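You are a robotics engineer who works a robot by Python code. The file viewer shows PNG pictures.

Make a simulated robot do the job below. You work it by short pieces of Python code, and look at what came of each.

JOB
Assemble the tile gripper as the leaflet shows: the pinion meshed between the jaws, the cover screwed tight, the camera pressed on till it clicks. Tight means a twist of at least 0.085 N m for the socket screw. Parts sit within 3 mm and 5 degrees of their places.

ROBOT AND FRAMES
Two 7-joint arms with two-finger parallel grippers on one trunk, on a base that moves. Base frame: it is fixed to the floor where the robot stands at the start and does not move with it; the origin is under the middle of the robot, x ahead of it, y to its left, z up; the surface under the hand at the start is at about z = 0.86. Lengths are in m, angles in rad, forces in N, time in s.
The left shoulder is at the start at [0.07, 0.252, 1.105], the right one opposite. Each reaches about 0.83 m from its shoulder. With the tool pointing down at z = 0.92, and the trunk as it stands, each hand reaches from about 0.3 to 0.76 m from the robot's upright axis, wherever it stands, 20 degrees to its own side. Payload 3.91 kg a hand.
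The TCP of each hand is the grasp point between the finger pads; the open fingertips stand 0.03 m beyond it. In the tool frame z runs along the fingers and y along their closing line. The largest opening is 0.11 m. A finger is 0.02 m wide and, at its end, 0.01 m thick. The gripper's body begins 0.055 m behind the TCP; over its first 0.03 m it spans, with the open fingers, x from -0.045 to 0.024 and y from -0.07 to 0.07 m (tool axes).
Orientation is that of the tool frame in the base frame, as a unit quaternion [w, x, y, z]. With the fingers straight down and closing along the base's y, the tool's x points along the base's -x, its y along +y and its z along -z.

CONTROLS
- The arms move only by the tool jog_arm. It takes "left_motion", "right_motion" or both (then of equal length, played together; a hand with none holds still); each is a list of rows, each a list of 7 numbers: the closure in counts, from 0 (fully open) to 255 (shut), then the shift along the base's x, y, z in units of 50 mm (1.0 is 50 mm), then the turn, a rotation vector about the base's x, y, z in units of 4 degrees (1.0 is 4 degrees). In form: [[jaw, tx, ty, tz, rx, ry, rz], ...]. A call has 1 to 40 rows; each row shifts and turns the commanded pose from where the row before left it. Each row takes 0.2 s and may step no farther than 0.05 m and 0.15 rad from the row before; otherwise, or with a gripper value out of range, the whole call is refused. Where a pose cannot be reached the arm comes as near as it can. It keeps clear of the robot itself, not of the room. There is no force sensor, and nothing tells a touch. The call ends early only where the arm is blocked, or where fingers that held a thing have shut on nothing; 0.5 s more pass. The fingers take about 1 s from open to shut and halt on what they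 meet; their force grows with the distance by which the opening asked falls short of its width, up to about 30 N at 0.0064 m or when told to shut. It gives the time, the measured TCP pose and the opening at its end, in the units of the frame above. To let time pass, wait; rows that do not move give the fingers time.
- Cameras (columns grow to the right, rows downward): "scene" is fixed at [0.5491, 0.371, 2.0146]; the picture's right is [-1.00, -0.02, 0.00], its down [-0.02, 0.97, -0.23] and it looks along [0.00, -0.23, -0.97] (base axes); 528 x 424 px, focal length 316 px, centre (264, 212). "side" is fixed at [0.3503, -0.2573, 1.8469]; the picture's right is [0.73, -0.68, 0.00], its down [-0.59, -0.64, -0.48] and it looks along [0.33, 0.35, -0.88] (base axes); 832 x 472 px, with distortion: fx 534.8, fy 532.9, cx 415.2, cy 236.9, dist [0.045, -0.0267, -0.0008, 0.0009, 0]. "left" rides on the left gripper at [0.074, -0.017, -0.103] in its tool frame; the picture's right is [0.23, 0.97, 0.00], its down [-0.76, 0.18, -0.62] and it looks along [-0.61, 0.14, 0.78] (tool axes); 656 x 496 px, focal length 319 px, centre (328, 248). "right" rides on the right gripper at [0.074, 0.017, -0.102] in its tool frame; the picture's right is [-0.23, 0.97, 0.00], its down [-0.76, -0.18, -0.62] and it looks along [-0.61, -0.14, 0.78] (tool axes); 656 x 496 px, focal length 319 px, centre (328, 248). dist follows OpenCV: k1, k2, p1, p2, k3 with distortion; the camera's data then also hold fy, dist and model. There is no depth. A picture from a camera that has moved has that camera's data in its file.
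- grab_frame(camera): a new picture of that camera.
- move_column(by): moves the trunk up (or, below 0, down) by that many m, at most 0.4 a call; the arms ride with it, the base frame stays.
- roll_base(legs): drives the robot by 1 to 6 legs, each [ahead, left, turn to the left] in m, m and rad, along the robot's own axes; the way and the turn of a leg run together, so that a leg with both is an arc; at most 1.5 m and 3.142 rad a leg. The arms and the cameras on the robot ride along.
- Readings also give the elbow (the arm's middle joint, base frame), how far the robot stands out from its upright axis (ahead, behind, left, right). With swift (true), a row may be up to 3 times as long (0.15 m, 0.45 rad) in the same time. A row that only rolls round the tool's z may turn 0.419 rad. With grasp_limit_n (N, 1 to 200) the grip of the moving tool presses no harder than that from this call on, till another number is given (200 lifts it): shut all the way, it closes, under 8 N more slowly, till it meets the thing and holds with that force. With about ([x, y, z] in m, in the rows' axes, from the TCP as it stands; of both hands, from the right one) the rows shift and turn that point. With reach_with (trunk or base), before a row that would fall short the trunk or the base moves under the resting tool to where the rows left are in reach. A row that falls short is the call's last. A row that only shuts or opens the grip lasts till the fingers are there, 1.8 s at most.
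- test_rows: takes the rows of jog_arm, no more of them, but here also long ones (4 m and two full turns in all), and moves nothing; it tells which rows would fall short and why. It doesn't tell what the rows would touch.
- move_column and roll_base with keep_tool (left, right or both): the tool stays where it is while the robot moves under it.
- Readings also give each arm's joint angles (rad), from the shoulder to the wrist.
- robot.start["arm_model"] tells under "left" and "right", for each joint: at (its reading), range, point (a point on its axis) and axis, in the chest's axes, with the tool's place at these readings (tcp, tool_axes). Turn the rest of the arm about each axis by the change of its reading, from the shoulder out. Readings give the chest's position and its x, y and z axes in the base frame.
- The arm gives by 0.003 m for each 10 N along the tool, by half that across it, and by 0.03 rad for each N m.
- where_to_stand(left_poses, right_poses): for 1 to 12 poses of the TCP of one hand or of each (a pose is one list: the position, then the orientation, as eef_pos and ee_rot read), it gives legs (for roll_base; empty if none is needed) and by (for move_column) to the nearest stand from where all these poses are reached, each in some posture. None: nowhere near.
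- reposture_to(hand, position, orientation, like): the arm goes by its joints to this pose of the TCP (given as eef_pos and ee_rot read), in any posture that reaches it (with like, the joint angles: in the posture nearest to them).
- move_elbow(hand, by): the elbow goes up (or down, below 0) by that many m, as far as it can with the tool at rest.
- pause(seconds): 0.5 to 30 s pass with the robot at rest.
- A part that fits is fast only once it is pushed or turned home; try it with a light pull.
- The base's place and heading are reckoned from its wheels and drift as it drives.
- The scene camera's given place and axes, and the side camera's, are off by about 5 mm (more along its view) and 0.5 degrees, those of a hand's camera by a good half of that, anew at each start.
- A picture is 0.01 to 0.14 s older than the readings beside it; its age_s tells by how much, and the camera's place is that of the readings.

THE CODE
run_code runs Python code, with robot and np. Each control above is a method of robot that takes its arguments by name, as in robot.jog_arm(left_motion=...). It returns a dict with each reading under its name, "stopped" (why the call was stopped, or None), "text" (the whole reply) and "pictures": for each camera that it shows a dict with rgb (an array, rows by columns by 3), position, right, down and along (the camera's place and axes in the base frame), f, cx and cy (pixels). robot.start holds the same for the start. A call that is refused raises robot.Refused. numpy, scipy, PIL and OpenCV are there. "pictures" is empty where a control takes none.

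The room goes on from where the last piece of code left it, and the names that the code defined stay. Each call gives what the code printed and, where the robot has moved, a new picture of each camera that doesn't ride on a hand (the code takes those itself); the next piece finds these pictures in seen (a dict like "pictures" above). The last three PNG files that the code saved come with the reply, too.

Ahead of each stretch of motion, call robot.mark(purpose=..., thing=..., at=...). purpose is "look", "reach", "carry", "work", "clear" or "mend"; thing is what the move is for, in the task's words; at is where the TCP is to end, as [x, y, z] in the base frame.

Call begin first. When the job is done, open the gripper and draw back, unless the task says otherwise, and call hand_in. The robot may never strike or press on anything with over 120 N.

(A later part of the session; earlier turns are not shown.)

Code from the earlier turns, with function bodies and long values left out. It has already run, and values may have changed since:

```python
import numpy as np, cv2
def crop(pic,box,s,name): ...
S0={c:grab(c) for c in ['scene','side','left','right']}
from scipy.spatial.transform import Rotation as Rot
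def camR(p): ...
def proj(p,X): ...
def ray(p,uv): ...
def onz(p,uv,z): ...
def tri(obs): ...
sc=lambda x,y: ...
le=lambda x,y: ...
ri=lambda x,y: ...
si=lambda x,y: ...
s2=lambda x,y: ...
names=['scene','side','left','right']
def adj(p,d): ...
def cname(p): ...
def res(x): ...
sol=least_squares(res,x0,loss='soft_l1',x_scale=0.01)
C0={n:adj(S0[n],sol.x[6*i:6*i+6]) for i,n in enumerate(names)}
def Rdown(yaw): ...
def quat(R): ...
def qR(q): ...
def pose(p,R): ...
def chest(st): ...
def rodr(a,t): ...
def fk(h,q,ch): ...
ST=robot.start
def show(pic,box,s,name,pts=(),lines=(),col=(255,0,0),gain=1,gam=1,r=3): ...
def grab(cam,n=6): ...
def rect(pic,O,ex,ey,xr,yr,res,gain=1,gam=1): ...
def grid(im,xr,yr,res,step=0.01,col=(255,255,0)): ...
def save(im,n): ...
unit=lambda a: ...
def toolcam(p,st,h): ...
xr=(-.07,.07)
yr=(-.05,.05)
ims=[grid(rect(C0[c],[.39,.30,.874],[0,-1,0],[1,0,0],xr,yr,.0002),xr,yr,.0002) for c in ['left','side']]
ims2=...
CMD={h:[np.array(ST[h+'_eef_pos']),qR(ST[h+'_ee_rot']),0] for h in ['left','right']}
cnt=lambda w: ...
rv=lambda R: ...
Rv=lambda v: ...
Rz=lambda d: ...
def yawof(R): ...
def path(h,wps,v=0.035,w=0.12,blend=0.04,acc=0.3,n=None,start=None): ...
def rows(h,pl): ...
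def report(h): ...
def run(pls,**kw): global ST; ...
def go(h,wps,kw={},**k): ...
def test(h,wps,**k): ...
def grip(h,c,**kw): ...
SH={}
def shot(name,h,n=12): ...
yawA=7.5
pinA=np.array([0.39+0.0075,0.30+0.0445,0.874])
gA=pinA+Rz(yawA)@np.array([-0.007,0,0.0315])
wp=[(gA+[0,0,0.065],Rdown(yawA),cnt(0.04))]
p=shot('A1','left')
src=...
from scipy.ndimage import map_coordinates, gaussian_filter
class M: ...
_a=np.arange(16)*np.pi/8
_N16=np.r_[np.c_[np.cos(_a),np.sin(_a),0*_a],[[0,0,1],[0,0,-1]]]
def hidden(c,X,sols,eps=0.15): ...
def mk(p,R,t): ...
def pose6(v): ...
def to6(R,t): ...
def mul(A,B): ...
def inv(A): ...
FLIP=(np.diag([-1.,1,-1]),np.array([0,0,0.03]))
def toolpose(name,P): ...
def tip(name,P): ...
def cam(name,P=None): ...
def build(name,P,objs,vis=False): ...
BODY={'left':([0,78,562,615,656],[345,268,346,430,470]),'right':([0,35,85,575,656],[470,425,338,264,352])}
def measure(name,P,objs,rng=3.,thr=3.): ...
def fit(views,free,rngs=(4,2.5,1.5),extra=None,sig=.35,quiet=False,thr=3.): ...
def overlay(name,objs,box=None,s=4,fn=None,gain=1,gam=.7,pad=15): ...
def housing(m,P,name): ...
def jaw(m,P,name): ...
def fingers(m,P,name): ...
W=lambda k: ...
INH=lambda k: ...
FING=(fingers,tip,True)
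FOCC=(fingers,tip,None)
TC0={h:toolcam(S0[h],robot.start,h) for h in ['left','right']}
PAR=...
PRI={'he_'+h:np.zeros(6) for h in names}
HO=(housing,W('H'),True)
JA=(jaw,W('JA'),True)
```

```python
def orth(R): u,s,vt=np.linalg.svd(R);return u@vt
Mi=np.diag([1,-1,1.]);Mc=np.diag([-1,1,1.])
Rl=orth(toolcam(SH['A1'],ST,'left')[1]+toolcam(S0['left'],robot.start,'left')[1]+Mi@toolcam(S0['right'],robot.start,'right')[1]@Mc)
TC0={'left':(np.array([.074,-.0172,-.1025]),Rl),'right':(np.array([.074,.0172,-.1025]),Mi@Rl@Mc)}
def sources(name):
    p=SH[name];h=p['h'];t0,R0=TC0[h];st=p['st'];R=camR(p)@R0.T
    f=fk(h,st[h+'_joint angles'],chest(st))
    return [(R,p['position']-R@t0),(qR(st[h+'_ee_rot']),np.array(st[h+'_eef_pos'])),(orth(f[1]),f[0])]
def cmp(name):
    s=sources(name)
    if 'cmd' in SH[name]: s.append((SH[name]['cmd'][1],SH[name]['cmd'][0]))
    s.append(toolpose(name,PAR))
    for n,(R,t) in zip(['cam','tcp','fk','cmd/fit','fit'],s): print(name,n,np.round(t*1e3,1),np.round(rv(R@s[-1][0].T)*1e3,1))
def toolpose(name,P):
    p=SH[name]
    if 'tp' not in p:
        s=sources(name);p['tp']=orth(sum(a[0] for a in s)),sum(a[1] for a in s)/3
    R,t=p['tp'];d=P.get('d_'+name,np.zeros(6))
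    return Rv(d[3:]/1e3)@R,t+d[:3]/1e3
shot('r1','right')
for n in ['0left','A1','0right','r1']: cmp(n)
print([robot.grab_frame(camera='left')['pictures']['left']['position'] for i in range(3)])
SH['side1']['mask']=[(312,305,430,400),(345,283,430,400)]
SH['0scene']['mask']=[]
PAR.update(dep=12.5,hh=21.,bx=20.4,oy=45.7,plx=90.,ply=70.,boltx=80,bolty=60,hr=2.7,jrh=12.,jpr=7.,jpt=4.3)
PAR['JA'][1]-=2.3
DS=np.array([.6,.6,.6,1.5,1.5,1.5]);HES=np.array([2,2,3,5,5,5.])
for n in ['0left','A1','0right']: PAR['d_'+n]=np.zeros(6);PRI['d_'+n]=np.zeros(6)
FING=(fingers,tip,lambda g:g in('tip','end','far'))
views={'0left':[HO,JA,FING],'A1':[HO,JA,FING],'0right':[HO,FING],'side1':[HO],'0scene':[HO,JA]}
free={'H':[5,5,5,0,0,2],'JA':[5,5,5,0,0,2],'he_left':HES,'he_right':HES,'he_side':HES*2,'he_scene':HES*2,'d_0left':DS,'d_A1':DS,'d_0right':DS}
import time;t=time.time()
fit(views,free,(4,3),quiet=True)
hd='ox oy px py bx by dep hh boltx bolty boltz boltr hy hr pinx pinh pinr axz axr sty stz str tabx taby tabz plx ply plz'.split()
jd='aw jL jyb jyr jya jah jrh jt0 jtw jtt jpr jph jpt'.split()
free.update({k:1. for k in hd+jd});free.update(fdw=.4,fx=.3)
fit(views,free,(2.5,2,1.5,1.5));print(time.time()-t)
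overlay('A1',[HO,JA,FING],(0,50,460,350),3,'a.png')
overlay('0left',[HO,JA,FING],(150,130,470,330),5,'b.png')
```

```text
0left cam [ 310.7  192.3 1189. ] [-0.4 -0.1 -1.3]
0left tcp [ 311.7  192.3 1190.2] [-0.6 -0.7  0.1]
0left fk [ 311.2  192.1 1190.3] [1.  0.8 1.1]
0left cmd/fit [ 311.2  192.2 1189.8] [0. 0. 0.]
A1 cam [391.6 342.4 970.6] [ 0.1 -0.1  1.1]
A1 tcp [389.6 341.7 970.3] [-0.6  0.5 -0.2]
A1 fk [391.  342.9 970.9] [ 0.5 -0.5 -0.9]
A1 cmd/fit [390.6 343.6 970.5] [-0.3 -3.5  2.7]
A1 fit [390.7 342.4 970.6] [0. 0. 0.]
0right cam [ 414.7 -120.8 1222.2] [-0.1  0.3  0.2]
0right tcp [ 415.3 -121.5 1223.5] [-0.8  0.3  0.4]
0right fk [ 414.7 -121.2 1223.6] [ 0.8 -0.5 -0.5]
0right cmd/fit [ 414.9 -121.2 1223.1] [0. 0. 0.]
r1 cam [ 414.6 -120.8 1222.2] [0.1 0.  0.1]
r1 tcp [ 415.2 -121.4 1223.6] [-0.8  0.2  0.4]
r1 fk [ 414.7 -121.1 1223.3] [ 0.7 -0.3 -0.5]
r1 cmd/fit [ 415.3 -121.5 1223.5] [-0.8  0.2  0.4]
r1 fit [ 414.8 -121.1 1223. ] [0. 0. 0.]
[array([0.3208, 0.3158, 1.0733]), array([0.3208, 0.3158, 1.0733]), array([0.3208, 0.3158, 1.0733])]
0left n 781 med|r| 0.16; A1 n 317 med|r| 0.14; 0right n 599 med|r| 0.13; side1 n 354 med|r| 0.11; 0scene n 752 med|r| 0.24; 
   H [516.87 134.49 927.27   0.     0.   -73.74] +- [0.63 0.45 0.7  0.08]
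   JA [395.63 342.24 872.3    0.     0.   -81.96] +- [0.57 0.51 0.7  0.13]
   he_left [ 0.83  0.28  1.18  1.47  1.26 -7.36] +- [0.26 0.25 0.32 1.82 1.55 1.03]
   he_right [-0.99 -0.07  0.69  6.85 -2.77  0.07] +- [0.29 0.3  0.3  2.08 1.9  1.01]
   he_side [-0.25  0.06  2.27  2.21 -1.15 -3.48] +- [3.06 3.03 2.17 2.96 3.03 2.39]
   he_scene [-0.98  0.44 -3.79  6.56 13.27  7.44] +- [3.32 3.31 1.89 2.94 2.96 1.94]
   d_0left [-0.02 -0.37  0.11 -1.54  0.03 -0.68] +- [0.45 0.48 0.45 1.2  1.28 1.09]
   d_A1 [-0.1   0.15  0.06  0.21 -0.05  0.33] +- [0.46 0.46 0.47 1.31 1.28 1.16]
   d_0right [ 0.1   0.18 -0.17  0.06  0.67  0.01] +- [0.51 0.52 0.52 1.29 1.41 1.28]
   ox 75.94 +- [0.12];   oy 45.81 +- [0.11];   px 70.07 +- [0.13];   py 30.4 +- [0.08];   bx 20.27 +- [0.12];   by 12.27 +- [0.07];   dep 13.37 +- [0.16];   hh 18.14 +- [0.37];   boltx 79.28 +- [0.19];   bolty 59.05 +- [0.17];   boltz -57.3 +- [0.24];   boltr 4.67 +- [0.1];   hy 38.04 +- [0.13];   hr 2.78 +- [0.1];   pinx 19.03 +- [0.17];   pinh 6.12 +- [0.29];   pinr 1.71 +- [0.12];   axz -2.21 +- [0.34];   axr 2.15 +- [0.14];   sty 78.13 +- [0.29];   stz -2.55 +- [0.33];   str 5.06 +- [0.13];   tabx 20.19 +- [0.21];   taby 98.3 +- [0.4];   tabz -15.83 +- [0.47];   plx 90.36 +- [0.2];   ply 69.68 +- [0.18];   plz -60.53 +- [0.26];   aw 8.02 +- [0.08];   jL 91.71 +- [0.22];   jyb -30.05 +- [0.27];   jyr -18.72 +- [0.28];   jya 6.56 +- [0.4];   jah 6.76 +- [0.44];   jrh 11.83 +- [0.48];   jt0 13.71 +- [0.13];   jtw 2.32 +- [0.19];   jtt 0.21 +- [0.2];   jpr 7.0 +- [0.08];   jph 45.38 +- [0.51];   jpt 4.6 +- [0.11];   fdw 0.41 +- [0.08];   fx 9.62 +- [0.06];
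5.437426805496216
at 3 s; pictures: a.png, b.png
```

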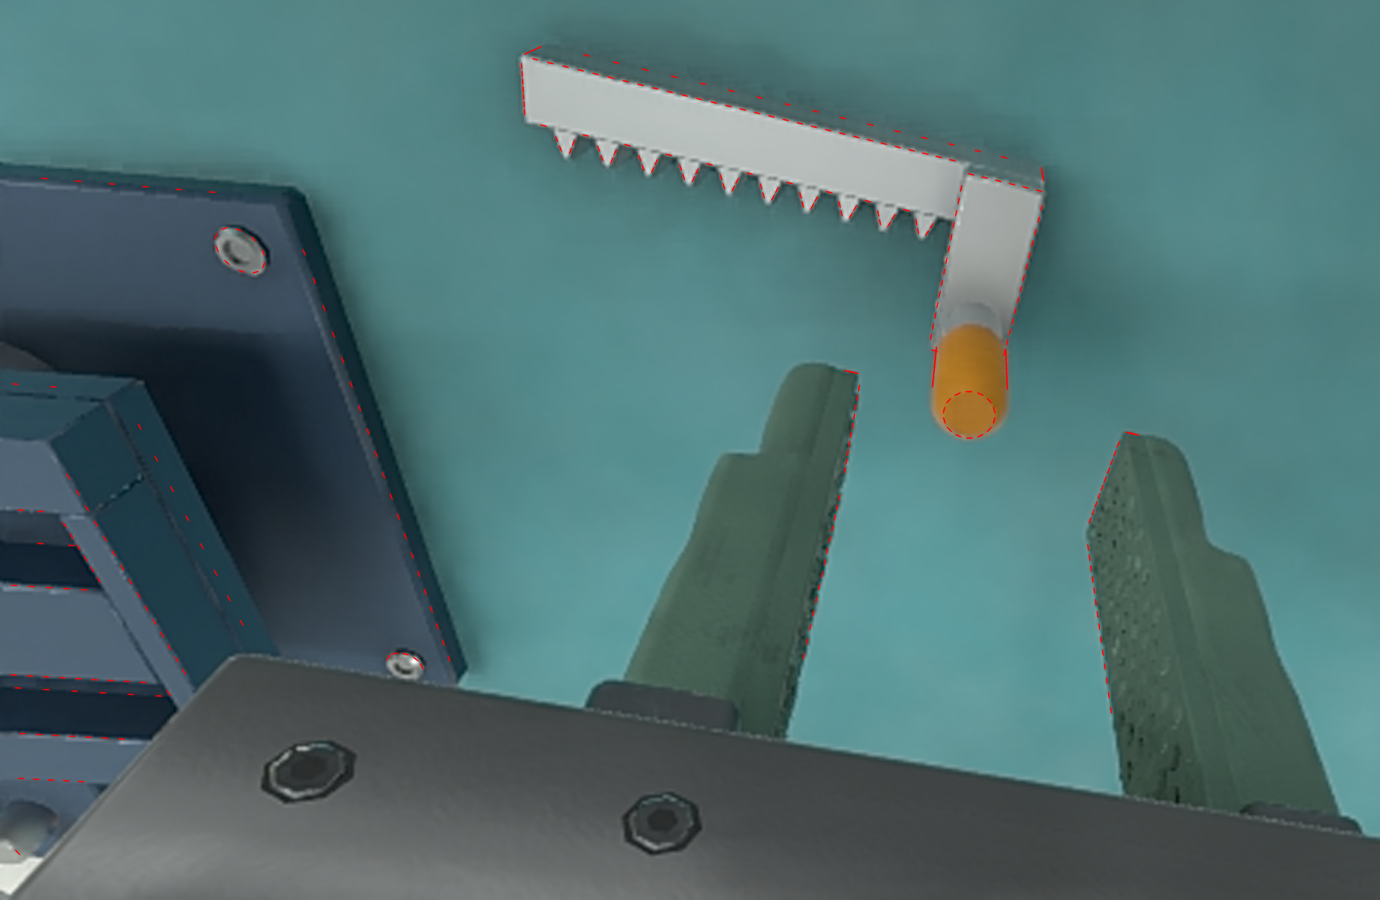

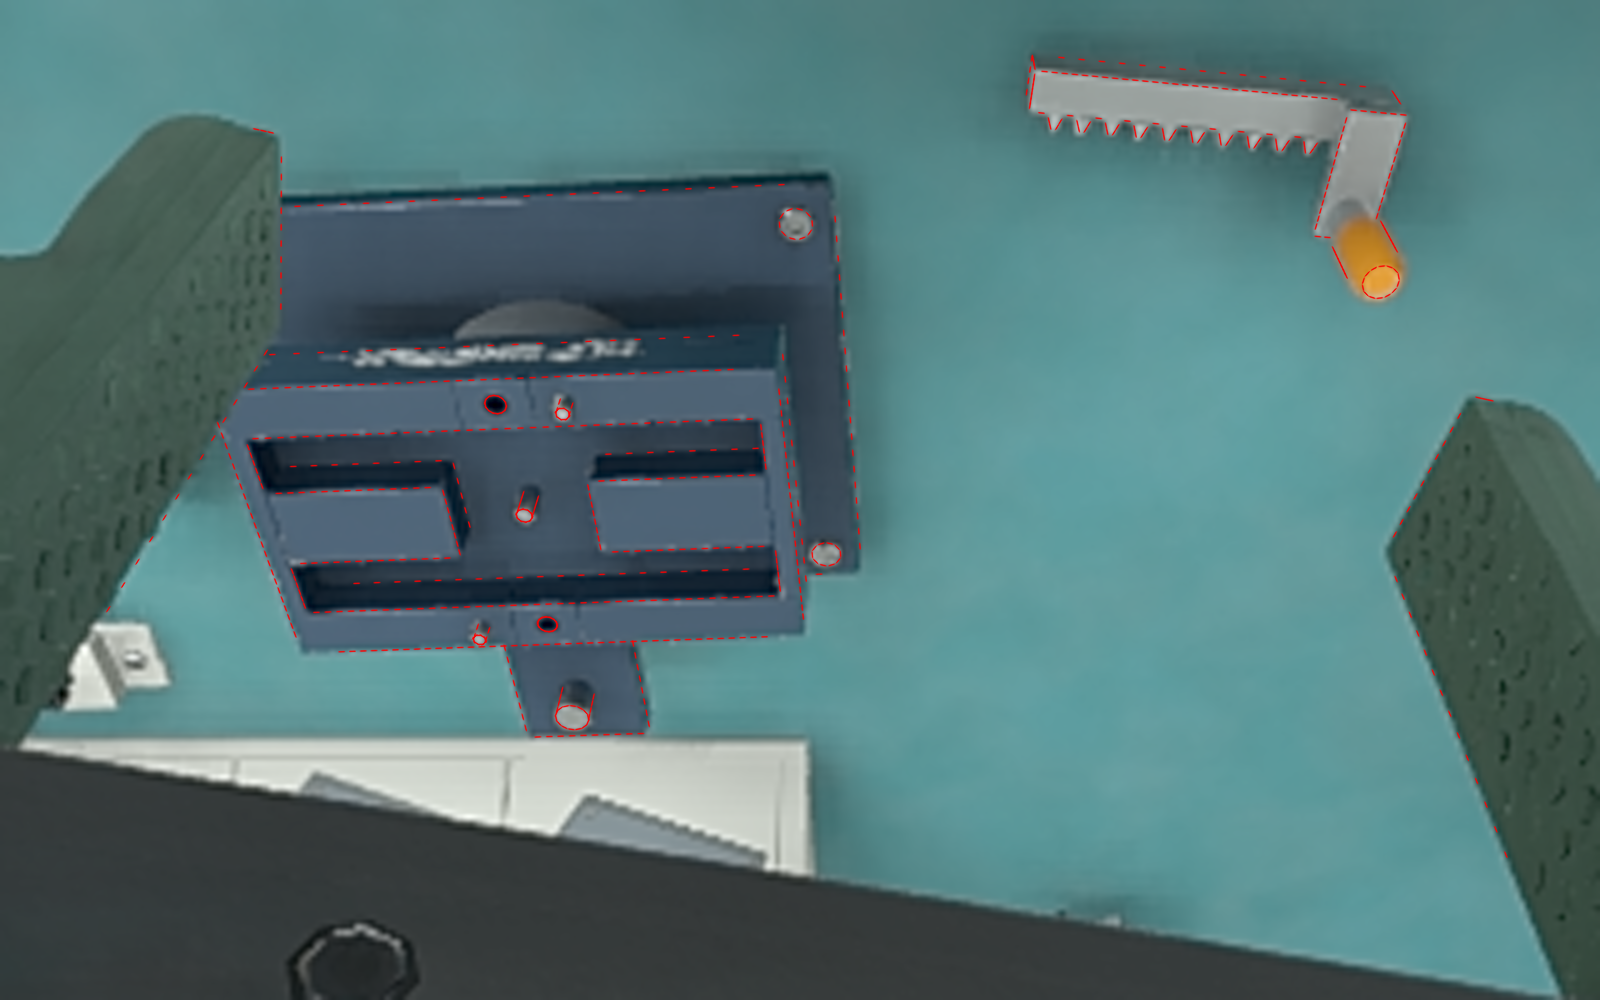

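```python
def mark(p,t,a): robot.mark(purpose=p,thing=t,at=[float(x) for x in a])
def newshot(name,h,n=12):
    shot(name,h,n);PAR['d_'+name]=np.zeros(6);PRI['d_'+name]=np.zeros(6);return SH[name]
RJ,tJ=pose6(PAR['JA'])
gA=tJ+RJ@np.array([0,-.008,.032]);RA=Rdown(PAR['JA'][5]+90)
go('left',[(gA+[0,0.0005,0.04],RA),(gA+[0,0.0005,0],RA)],v=0.02)
newshot('A2','left')
fit({'A2':[JA,FOCC]},{'d_A2':DS*2});cmp('A2')
print('jaw in tip frame',to6(*mul(inv(tip('A2',PAR)),pose6(PAR['JA']))))
overlay('A2',[HO,JA,FING],(0,50,460,350),3,'a.png')
```

```text
left t 4.2 pos [0.3874 0.3418 0.9036] err mm [-0.3  0.2 -0.7] rot err mrad [-0.3  4.  -4.3] w 0.0398 
  q [2.033, 1.328, -1.557, 2.251, 1.543, -1.553, 1.059] elbow [0.1779, 0.5681, 1.1009] chest [0.052, -0.0009, 1.1159] stopped None
A2 n 159 med|r| 0.22; 
   d_A2 [ 0.37 -0.15 -0.11 -0.75 -0.02  1.52] +- [0.12 0.07 0.18 1.93 2.64 1.5 ]

A2 cam [387.  341.5 903.8] [ 1.9 -0.9 -1.1]
A2 tcp [387.4 341.8 903.6] [ 0.5  0.7 -1.6]
A2 fk [387.  339.9 904.1] [-0.1  0.3 -1.8]
A2 cmd/fit [387.7 341.6 904.3] [ 0.7 -3.3  2.6]
A2 fit [387.5 340.9 903.7] [0. 0. 0.]
jaw in tip frame [  8.3399   0.1722  -1.3927   0.1937   0.0152 -89.849 ]
at 4 s; pictures: scene, side, a.png
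```

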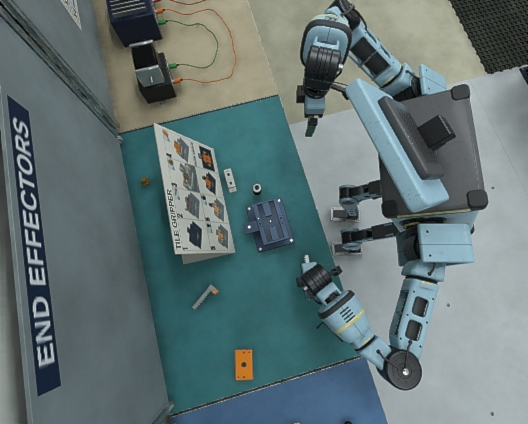

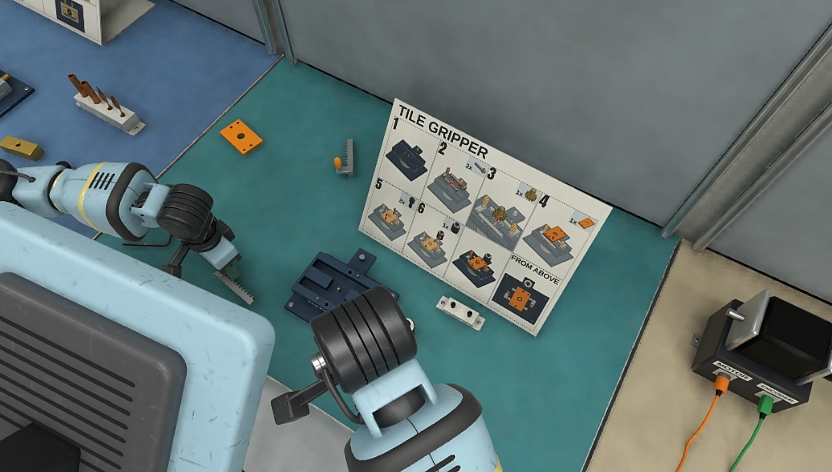

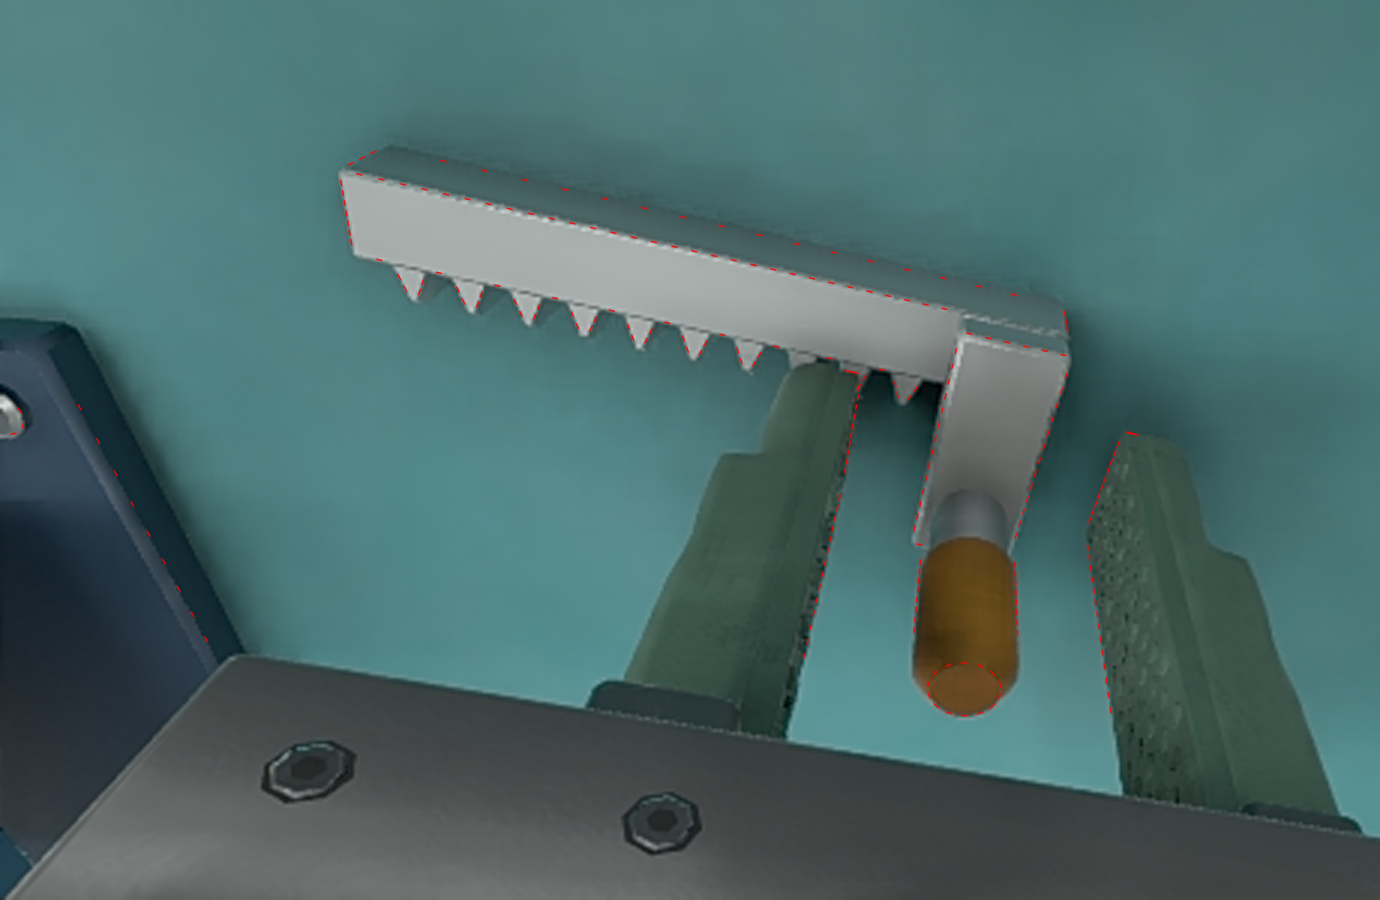

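```python
grip('left',255)
newshot('A3','left')
PAR['gA']=to6(*mul(inv(tip('A2',PAR)),pose6(PAR['JA'])))
GA=(jaw,INH('gA'),True)
fit({'A3':[GA,FOCC]},{'gA':[1,1,1,1,1,1]})
def aim(gk,v6,Hk='H'):
    T=mul(mul(mul(pose6(PAR[Hk]),pose6(v6)),inv(pose6(PAR[gk]))),inv(FLIP));return T[1],T[0]
p,R=aim('gA',[-49.3,0,18,0,0,0])
assert 0.011<ST['left_gripper_width']<0.018
mark('carry','first jaw',p-[0,0,.019])
p0=CMD['left'][0]
go('left',[(p0+[0,0,.095],None),(p+[0,0,.022],R),(p,R)],blend=0.03)
newshot('A4','left');newshot('A4r','right')
overlay('A4',[HO,GA,FING],(0,0,520,350),3,'a.png')
overlay('A4r',[HO,FOCC],(430,0,656,200),6,'b.png')
```

```text
left t 4.7 pos [0.3873 0.3415 0.9038] err mm [-0.4 -0.1 -0.5] rot err mrad [-0.3  4.  -4.3] w 0.0152 
  q [2.033, 1.328, -1.557, 2.251, 1.543, -1.553, 1.059] elbow [0.1779, 0.5681, 1.1009] chest [0.052, -0.001, 1.1159] stopped None
A3 n 148 med|r| 0.20; 
   gA [  8.46  -0.03  -1.46  -0.07   0.1  -89.91] +- [0.13 0.05 0.31 0.35 0.17 0.12]

left t 7.4 pos [0.4927 0.1796 0.9764] err mm [-2.2  0.1 -0.3] rot err mrad [-2.1 -2.8 -1.2] w 0.0151 
  q [2.18, 0.712, -1.515, 1.852, 1.672, -1.66, 1.429] elbow [0.342, 0.4455, 1.1344] chest [0.0519, -0.0009, 1.1164] stopped None
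at 7 s; pictures: scene, side, a.png, b.png
```

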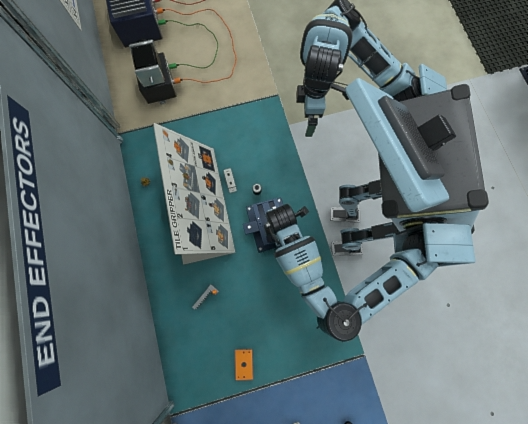

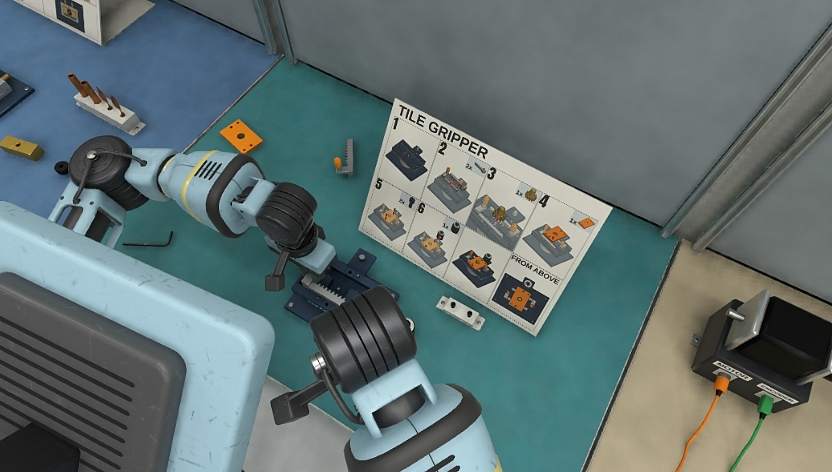

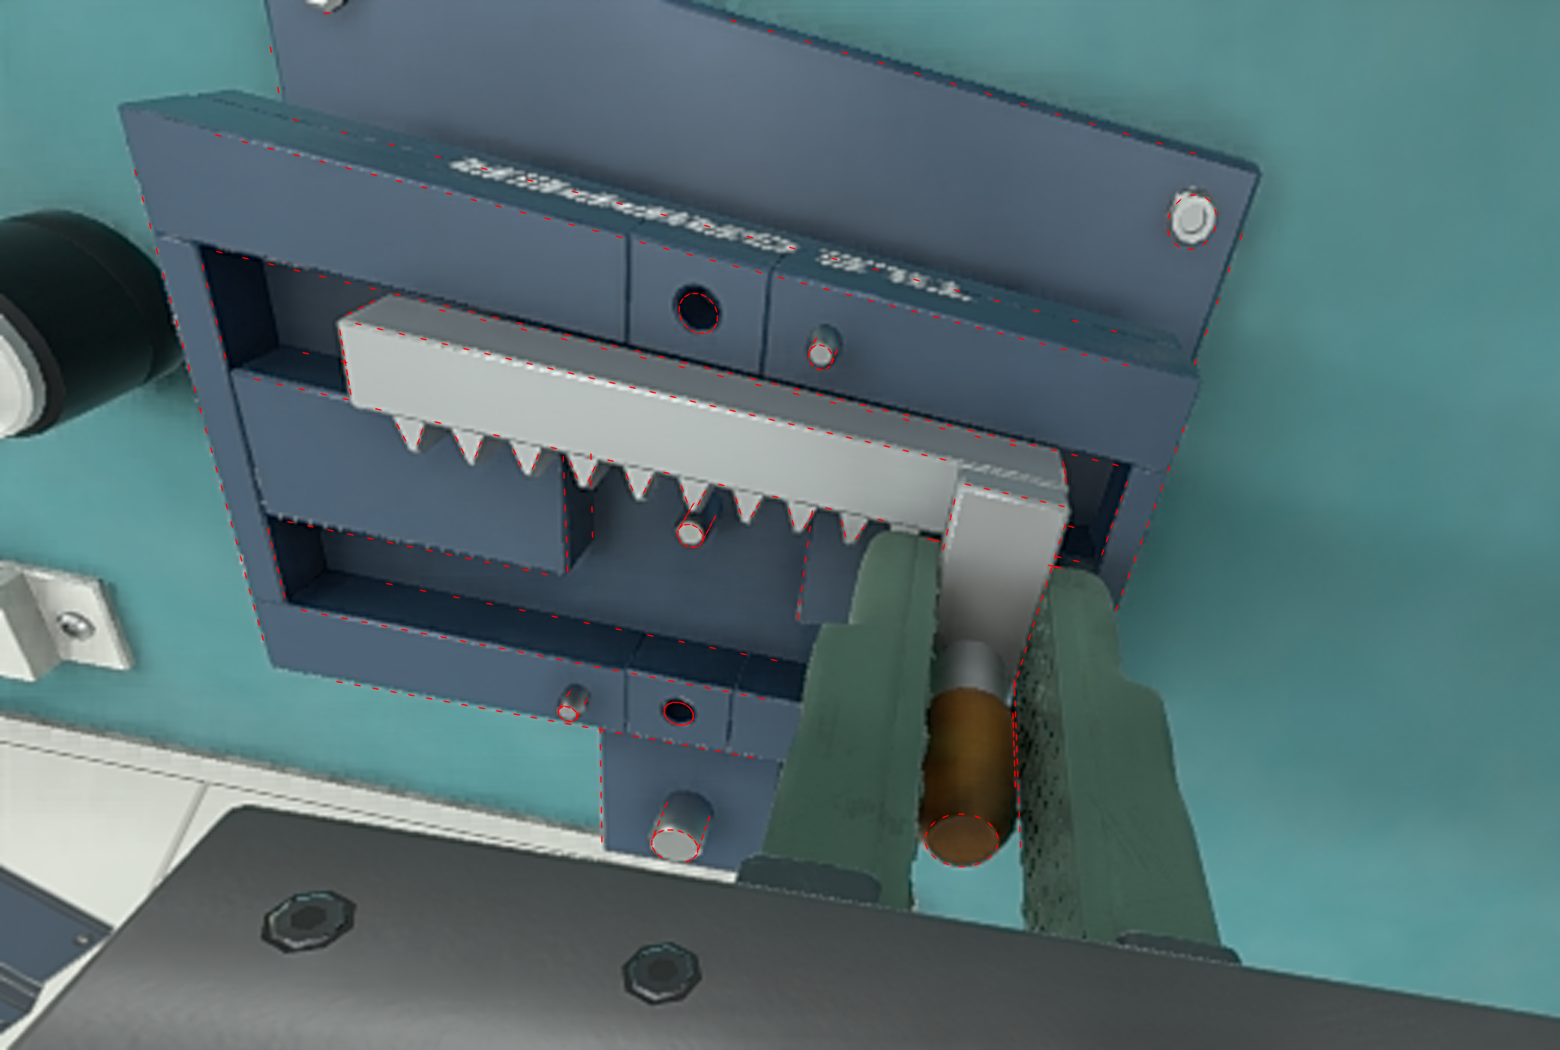

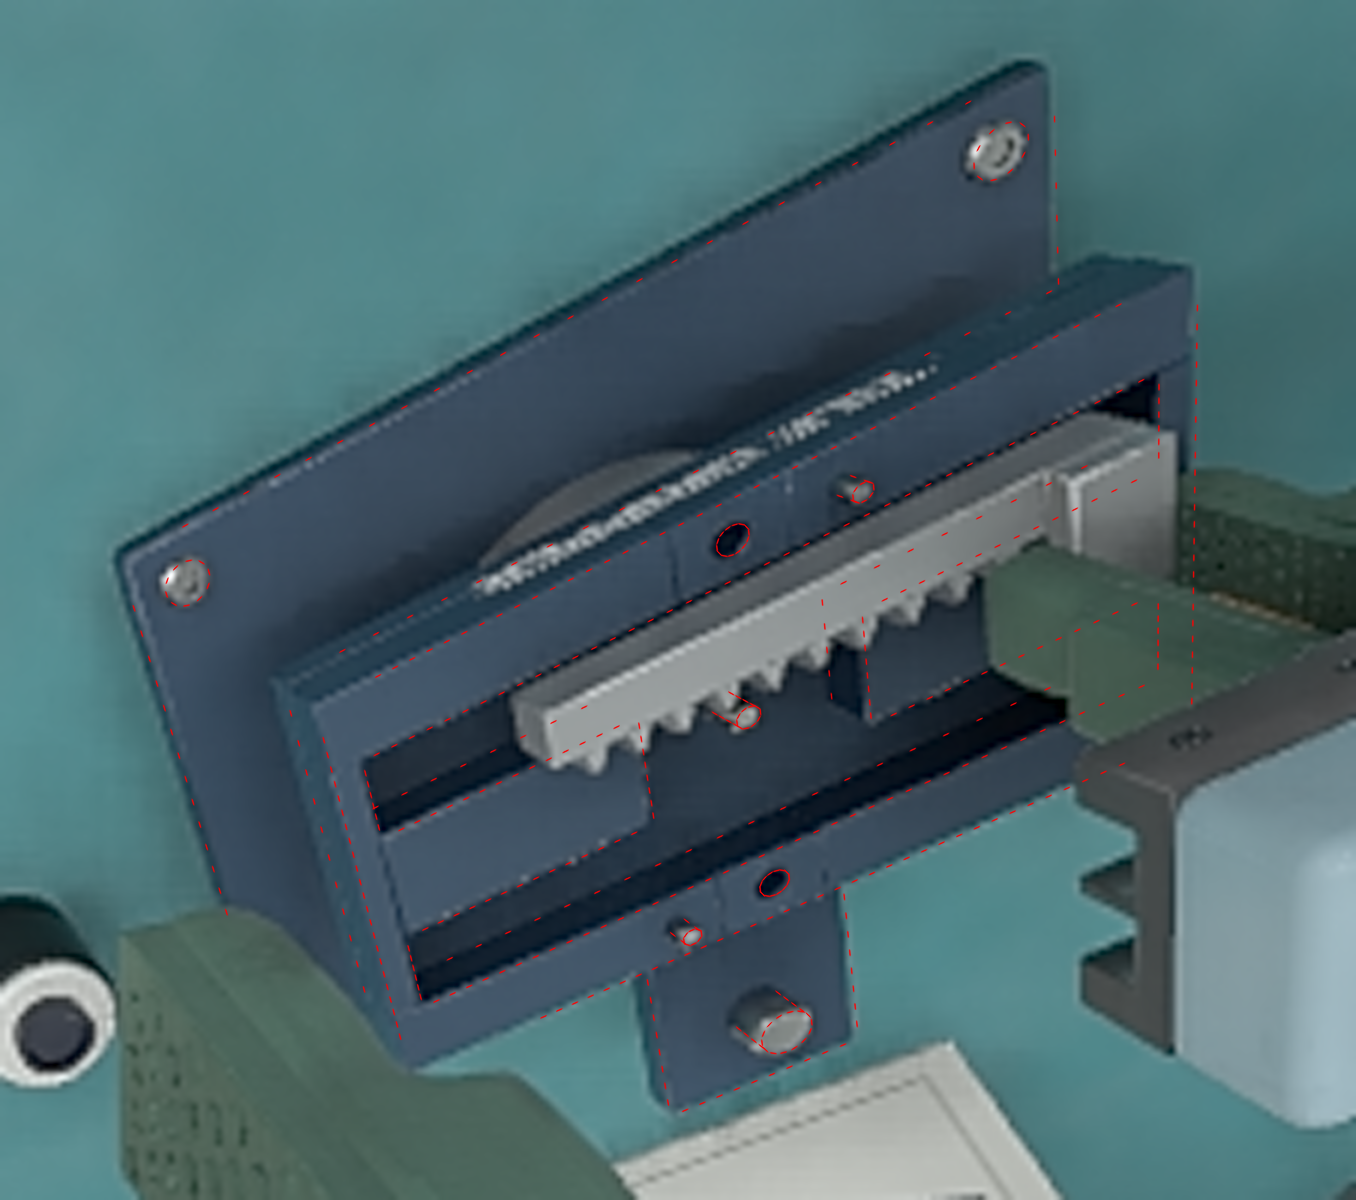

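```python
OTH=lambda n,k:(lambda name,P:mul(tip(n,P),pose6(P[k])))
def ofing(n):
    def otherfingers(m,P,name): fingers(m,P,n);m.box(-24,24,-70,70,80,130)
    return (otherfingers,lambda name,P:tip(n,P),None)
HO=(housing,W('H'),lambda g:g not in('low',))
PAR['hh']=21.
views={'0left':[HO,JA,FING],'A1':[HO,JA,FING],'0right':[HO,FING],'side1':[HO],'0scene':[HO,JA],'A2':[JA,FING],'A4':[HO,GA,FING],'A4r':[HO,(jaw,OTH('A4','gA'),True),FOCC,ofing('A4')]}
free.update(d_A2=DS,d_A4=DS,d_A4r=DS,gA=[1,1,1,.5,.5,.5]);free.pop('hh')
fit(views,free,(2.5,2,1.5,1.5))
def rel(n,gk,Hk='H'): return to6(*mul(inv(pose6(PAR[Hk])),mul(tip(n,PAR),pose6(PAR[gk]))))
print(rel('A4','gA'));cmp('A4')
overlay('A4',[HO,GA,FING],(70,60,400,300),5,'a.png')
```

```text
0left n 754 med|r| 0.16; A1 n 320 med|r| 0.17; 0right n 572 med|r| 0.12; side1 n 351 med|r| 0.12; 0scene n 731 med|r| 0.25; A2 n 219 med|r| 0.19; A4 n 523 med|r| 0.21; A4r n 566 med|r| 0.17; 
   H [515.87 134.34 927.46   0.     0.   -73.81] +- [0.25 0.22 0.42 0.06]
   JA [394.71 342.15 872.32   0.     0.   -82.  ] +- [0.33 0.33 0.45 0.1 ]
   he_left [ 0.75  0.13  0.69  3.23  1.84 -6.91] +- [0.2  0.17 0.27 1.35 1.14 0.91]
   he_right [-1.1  -0.19  0.55  8.29 -2.19 -0.04] +- [0.22 0.23 0.23 1.54 1.44 0.89]
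   he_side [-0.23 -1.98  1.86 -0.7  -1.61 -1.98] +- [3.07 3.05 2.01 2.97 3.01 2.23]
   he_scene [-0.94  0.07 -3.35  6.49 14.25  8.65] +- [3.28 3.29 1.68 2.91 2.92 1.74]
   d_0left [-0.18 -0.4   0.16 -1.48  0.08 -1.07] +- [0.38 0.42 0.39 1.11 1.17 0.91]
   d_A1 [-0.63  0.21  0.11  0.59  0.35 -0.39] +- [0.26 0.31 0.31 1.26 1.22 1.01]
   d_0right [-0.17  0.18 -0.55 -0.14  0.74 -0.37] +- [0.45 0.4  0.46 1.14 1.22 1.09]
   ox 75.87 +- [0.09];   oy 45.86 +- [0.07];   px 70.09 +- [0.09];   py 30.24 +- [0.06];   bx 20.2 +- [0.09];   by 12.26 +- [0.05];   dep 13.39 +- [0.12];   boltx 79.1 +- [0.14];   bolty 58.89 +- [0.13];   boltz -57.49 +- [0.2];   boltr 4.67 +- [0.08];   hy 38.01 +- [0.08];   hr 2.85 +- [0.06];   pinx 18.96 +- [0.08];   pinh 6.16 +- [0.17];   pinr 1.54 +- [0.06];   axz -2.22 +- [0.2];   axr 2.04 +- [0.07];   sty 78.03 +- [0.24];   stz -2.6 +- [0.25];   str 5.13 +- [0.09];   tabx 19.76 +- [0.12];   taby 97.79 +- [0.31];   tabz -15.38 +- [0.31];   plx 90.35 +- [0.12];   ply 69.04 +- [0.12];   plz -60.92 +- [0.18];   aw 8.02 +- [0.04];   jL 91.77 +- [0.13];   jyb -29.94 +- [0.2];   jyr -18.41 +- [0.21];   jya 6.76 +- [0.36];   jah 7.19 +- [0.2];   jrh 13.67 +- [0.19];   jt0 13.73 +- [0.08];   jtw 2.23 +- [0.1];   jtt 0.22 +- [0.1];   jpr 6.92 +- [0.05];   jph 46.21 +- [0.25];   jpt 4.46 +- [0.05];   fdw 0.43 +- [0.05];   fx 9.64 +- [0.06];   d_A2 [-0.27 -0.06 -0.13  0.04 -0.13  0.04] +- [0.25 0.31 0.33 1.28 1.44 1.24]
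   d_A4 [-0.49  0.2   0.08 -0.42  0.21  0.58] +- [0.17 0.22 0.28 1.13 1.19 1.03]
   d_A4r [-0.04  0.3  -0.25  0.51  0.15  0.39] +- [0.44 0.39 0.46 1.14 1.23 1.1 ]
   gA [  8.13  -0.19  -1.33   0.25  -0.02 -89.88] +- [0.29 0.08 0.38 0.26 0.15 0.11]

[-49.6039  -1.6241  17.7417   0.4358  -0.2622   0.1274]
A4 cam [492.9 179.4 976.1] [1.6 0.5 0.5]
A4 tcp [492.7 179.6 976.4] [-0.3 -0.2 -1.8]
A4 fk [493.3 179.  976.8] [-0.  -0.9 -0.4]
A4 cmd/fit [494.9 179.5 976.7] [ 1.7  2.7 -0.6]
A4 fit [492.5 179.5 976.5] [0. 0. 0.]
at 7 s; pictures: a.png
```

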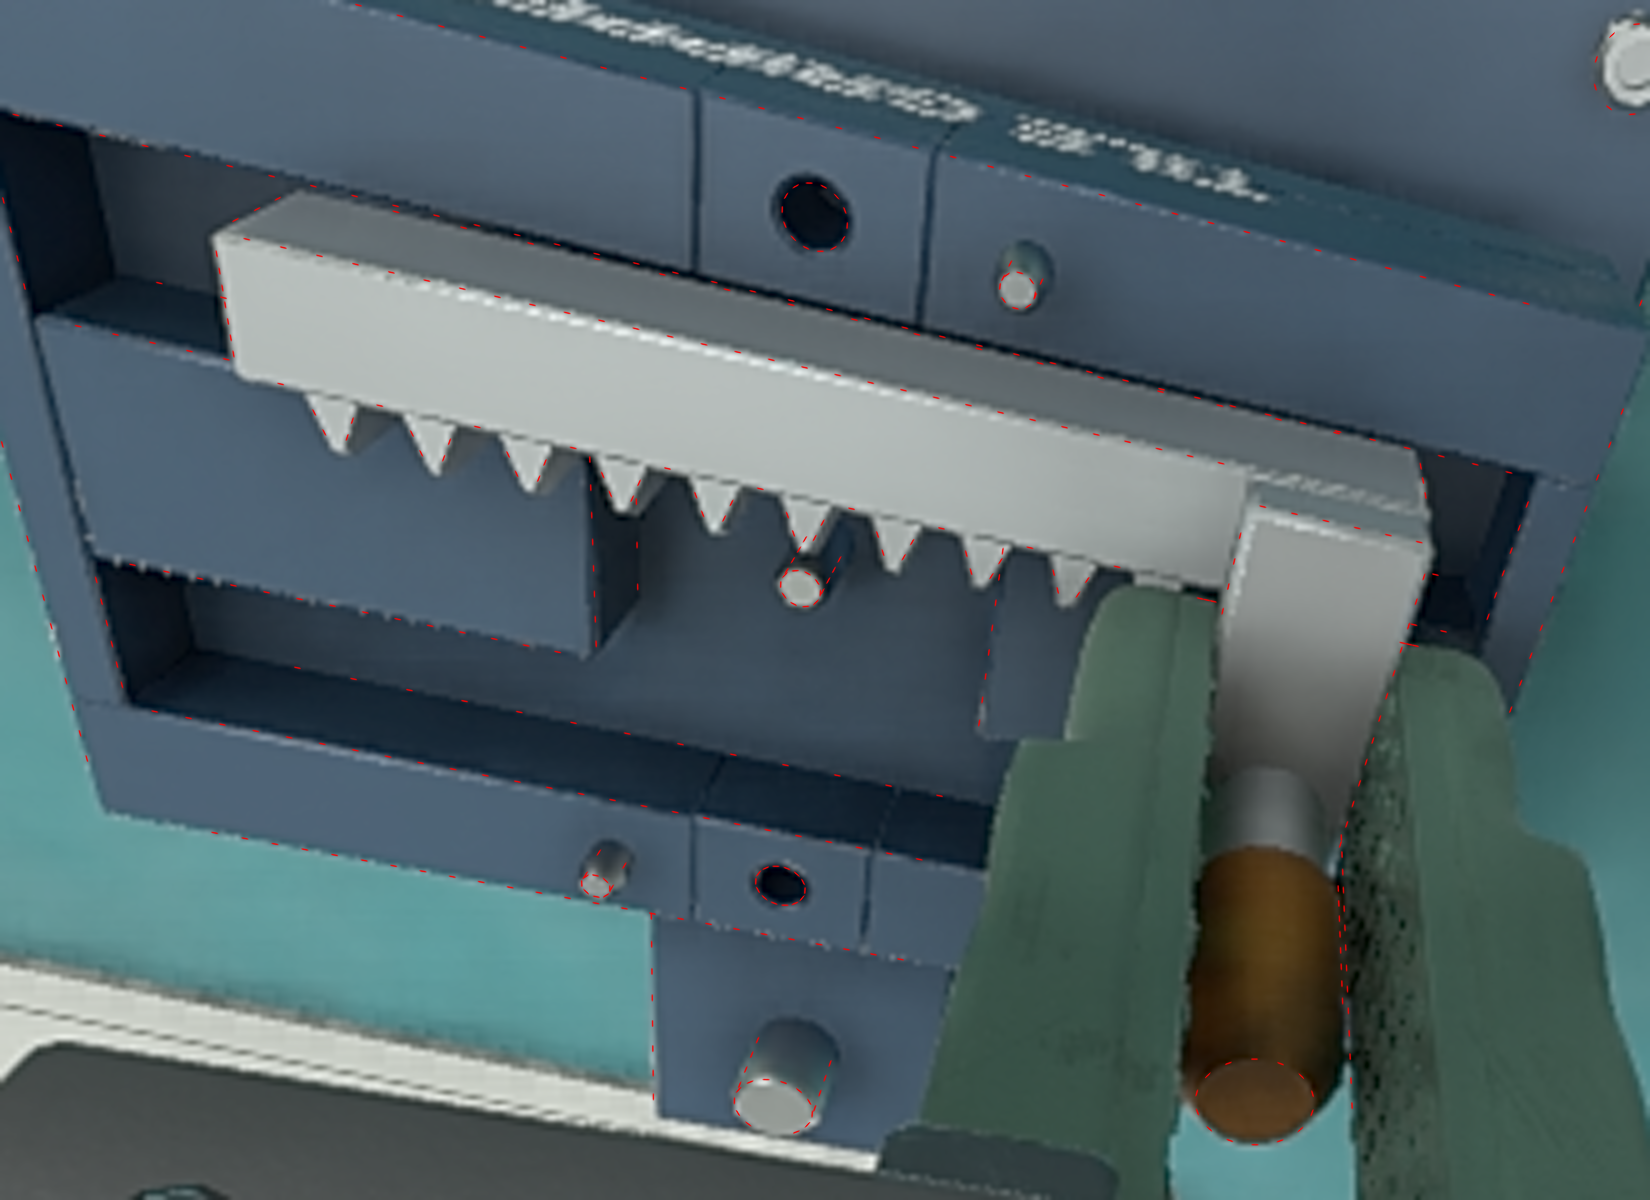

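```python
def servo(n,gk,v6,Hk='H'):
    p,R=aim(gk,v6,Hk);Rc,pc=toolpose(n,PAR);c=SH[n]['cmd']
    return c[0]+(p-pc),R@Rc.T@c[1]
go('left',[servo('A4','gA',[-49.4,0.1,15,.2,-.15,0])],v=0.006)
newshot('A5','left')
fit({'A5':[HO,GA,FOCC]},{'d_A5':DS*2,'gA':[.1,.1,.1,.1,.1,.1]});print(rel('A5','gA'));cmp('A5')
```

```text
left t 8.1 pos [0.4959 0.1795 0.9748] err mm [-0.8 -0.3  0.8] rot err mrad [0.  1.2 3. ] w 0.0151 
  q [2.175, 0.705, -1.517, 1.834, 1.674, -1.663, 1.421] elbow [0.3389, 0.4426, 1.1346] chest [0.052, -0.0008, 1.1162] stopped None
A5 n 505 med|r| 0.24; 
   d_A5 [-1.01  0.13 -0.22 -0.89  2.45 -1.34] +- [0.08 0.09 0.12 1.18 1.01 0.68]
   gA [  8.09  -0.17  -1.33   0.23  -0.05 -89.88] +- [0.06 0.04 0.08 0.09 0.06 0.06]

[-48.5984   0.4914  14.5946  -0.2113  -0.0723   0.0927]
A5 cam [496.7 178.2 972.1] [-0.4 -1.8  0.4]
A5 tcp [495.9 179.5 974.8] [ 2.  -3.4  0.7]
A5 fk [496.  179.3 974.1] [ 1.1 -2.2  3. ]
A5 cmd/fit [496.7 179.8 974. ] [ 2.  -4.5 -2.3]
A5 fit [495.2 179.1 973.4] [0. 0. 0.]
at 8 s; pictures: scene, side
```

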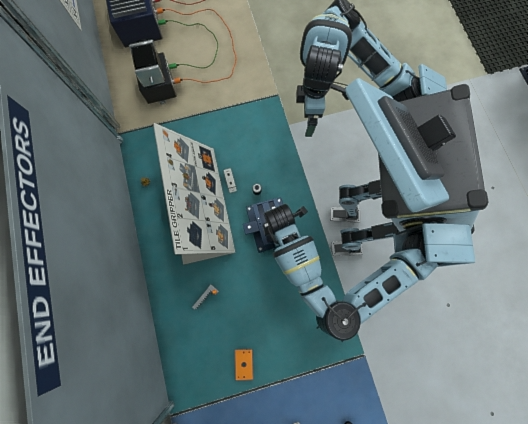

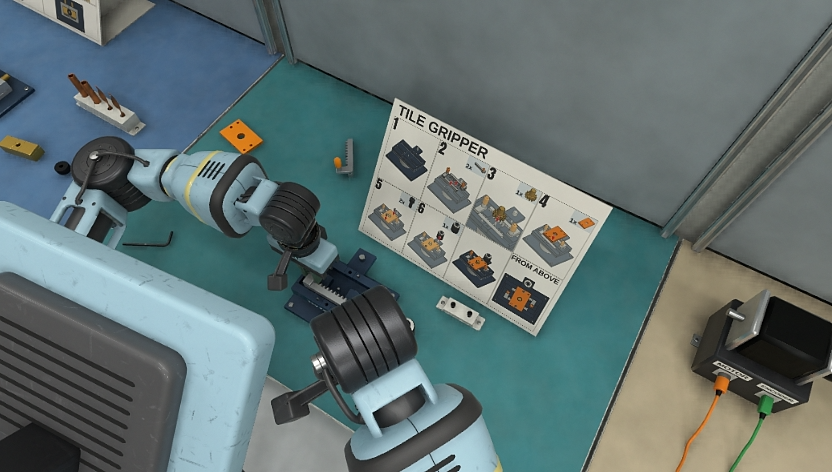

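```python
pa,Ra=servo('A5','gA',[-49.0,0.2,14,0,0,0.03]);Ra=CMD['left'][1]
go('left',[(pa,Ra),(pa-[0,0,.005],Ra)],v=0.003,blend=0)
newshot('A6','left')
fit({'A6':[HO,GA,FOCC]},{'d_A6':DS*2,'gA':[.5,.5,.5,.5,.5,.5]});print(rel('A6','gA'));cmp('A6')
overlay('A6',[HO,GA,FING],(70,60,400,300),4,'a.png')
```

```text
left t 9.2 pos [0.4953 0.1796 0.9678] err mm [-0.9 -0.5 -0.6] rot err mrad [-0.3  3.1  1. ] w 0.0151 
  q [2.164, 0.709, -1.52, 1.84, 1.665, -1.655, 1.417] elbow [0.3425, 0.4451, 1.1316] chest [0.0519, -0.0009, 1.1162] stopped None
A6 n 495 med|r| 0.21; 
   d_A6 [-0.97 -0.16  0.03 -0.75  2.68 -0.45] +- [0.06 0.08 0.11 1.12 0.9  0.64]
   gA [  8.09  -0.17  -1.27   0.26  -0.04 -89.94] +- [0.13 0.05 0.26 0.29 0.14 0.11]

[-49.4161   0.1853   9.2206  -0.2366  -0.0618  -0.0753]
A6 cam [496.6 180.7 967.9] [-0.4 -4.   0.7]
A6 tcp [495.3 179.6 967.8] [ 2.  -2.3  0.7]
A6 fk [495.1 179.7 968.2] [ 0.6 -1.8 -0. ]
A6 cmd/fit [496.2 180.1 968.4] [ 2.2 -5.4 -0.3]
A6 fit [494.7 179.9 968. ] [0. 0. 0.]
at 9 s; pictures: scene, side, a.png
```

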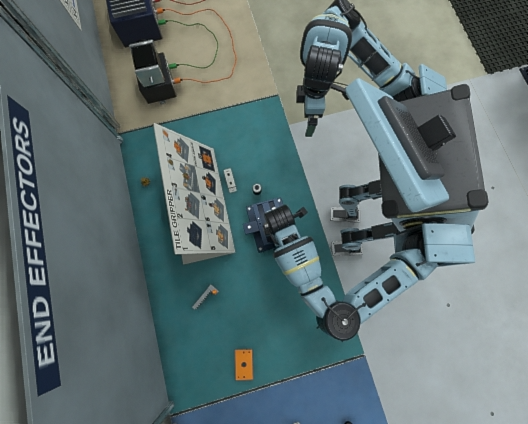

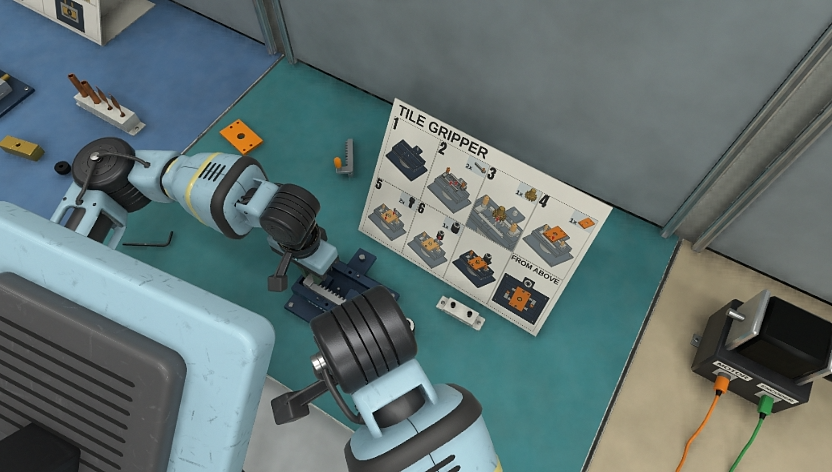

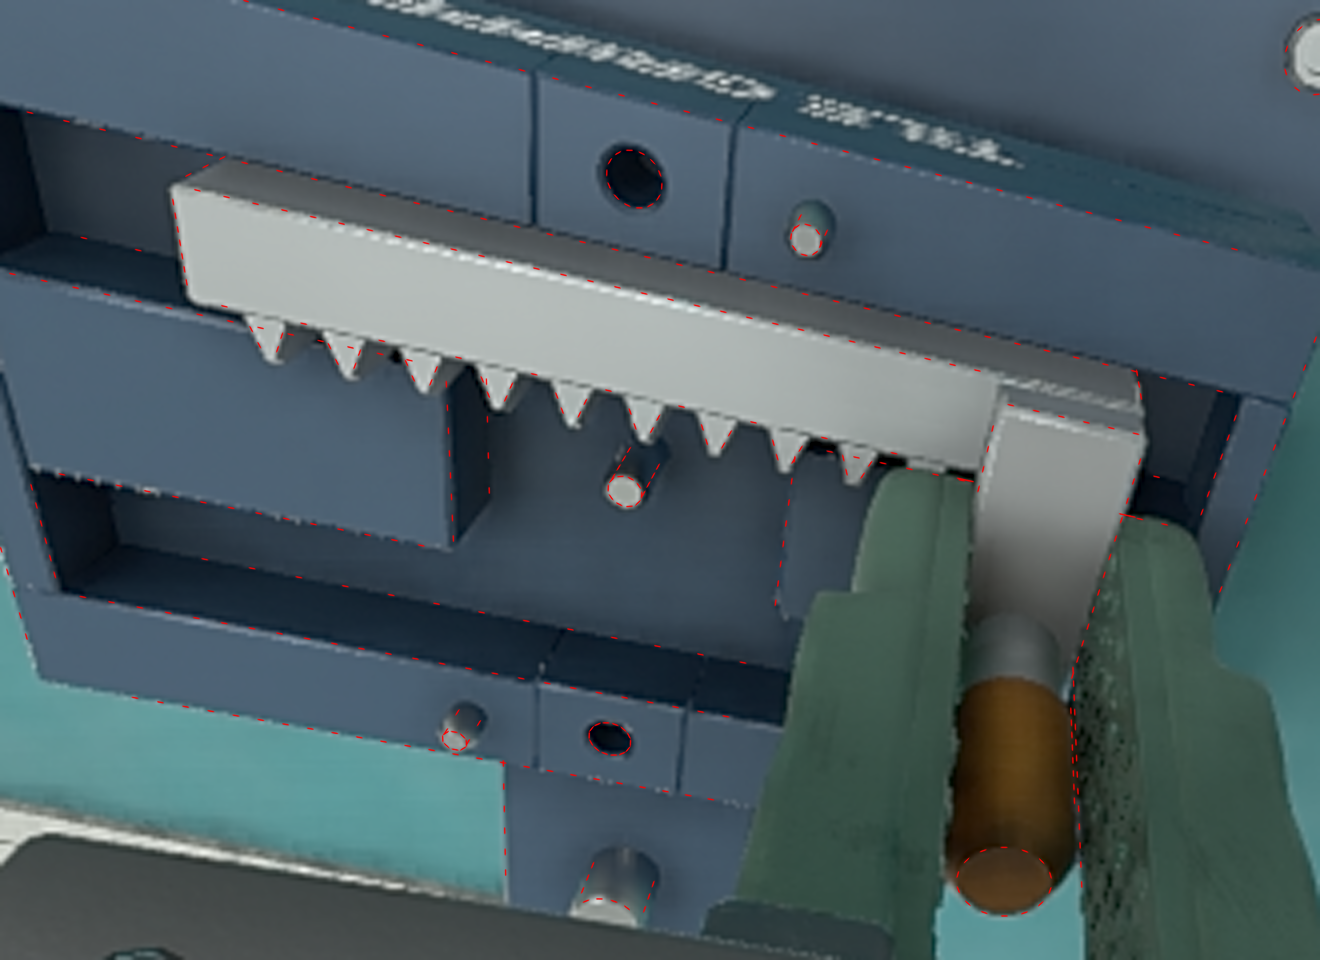

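```python
go('left',[(CMD['left'][0]-[0,0,.0095],None)],v=0.005)
newshot('A7','left')
fit({'A7':[HO,GA,FOCC]},{'d_A7':DS*2,'gA':[.5,.5,.5,.5,.5,.5]},quiet=True);r=rel('A7','gA');print(r)
assert r[2]<1
PAR['jA']=r
mark('clear','first jaw',CMD['left'][0]+[0,0,.065])
grip('left',cnt(.034))
go('left',[(CMD['left'][0]+[0,0,.065],None,cnt(.04))],v=0.03)
newshot('A8','left')
INHS=lambda k,Hk='H':(lambda name,P:mul(pose6(P[Hk]),pose6(P[k])))
HA=(jaw,INHS('jA'),True)
fit({'A8':[HO,HA,FOCC]},{'d_A8':DS*2,'jA':[1,.5,.5,.5,.2,.5]})
overlay('A8',[HO,HA,FING],(100,30,420,270),4,'a.png')
```

```text
left t 10.4 pos [0.4942 0.181  0.9589] err mm [-2.   0.9  0. ] rot err mrad [0.  1.2 1. ] w 0.0151 
  q [2.149, 0.71, -1.525, 1.845, 1.648, -1.642, 1.422] elbow [0.3409, 0.4474, 1.1266] chest [0.0519, -0.0009, 1.1162] stopped None
[-49.293    0.0485   0.6471   0.0643  -0.1108  -0.017 ]
left t 11.0 pos [0.4942 0.1809 0.9589] err mm [-2.   0.8  0. ] rot err mrad [ 0.3 -0.8  1. ] w 0.0338 
  q [2.149, 0.71, -1.525, 1.847, 1.646, -1.642, 1.422] elbow [0.3399, 0.4446, 1.1252] chest [0.0518, -0.0012, 1.1162] stopped None
left t 12.3 pos [0.495  0.1801 1.0237] err mm [-1.2  0.  -0.2] rot err mrad [-1.7 -1.1  1. ] w 0.0399 
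  q [2.238, 0.691, -1.452, 1.801, 1.742, -1.752, 1.415] elbow [0.3393, 0.4418, 1.1502] chest [0.0519, -0.0009, 1.1162] stopped None
A8 n 568 med|r| 0.20; 
   d_A8 [-0.67  0.28 -0.14  0.59  0.42  0.74] +- [0.14 0.15 0.12 1.22 1.19 0.69]
   jA [-49.23   0.05   0.32  -0.02  -0.03   0.04] +- [0.08 0.13 0.3  0.26 0.14 0.12]
at 12 s; pictures: scene, side, a.png
```

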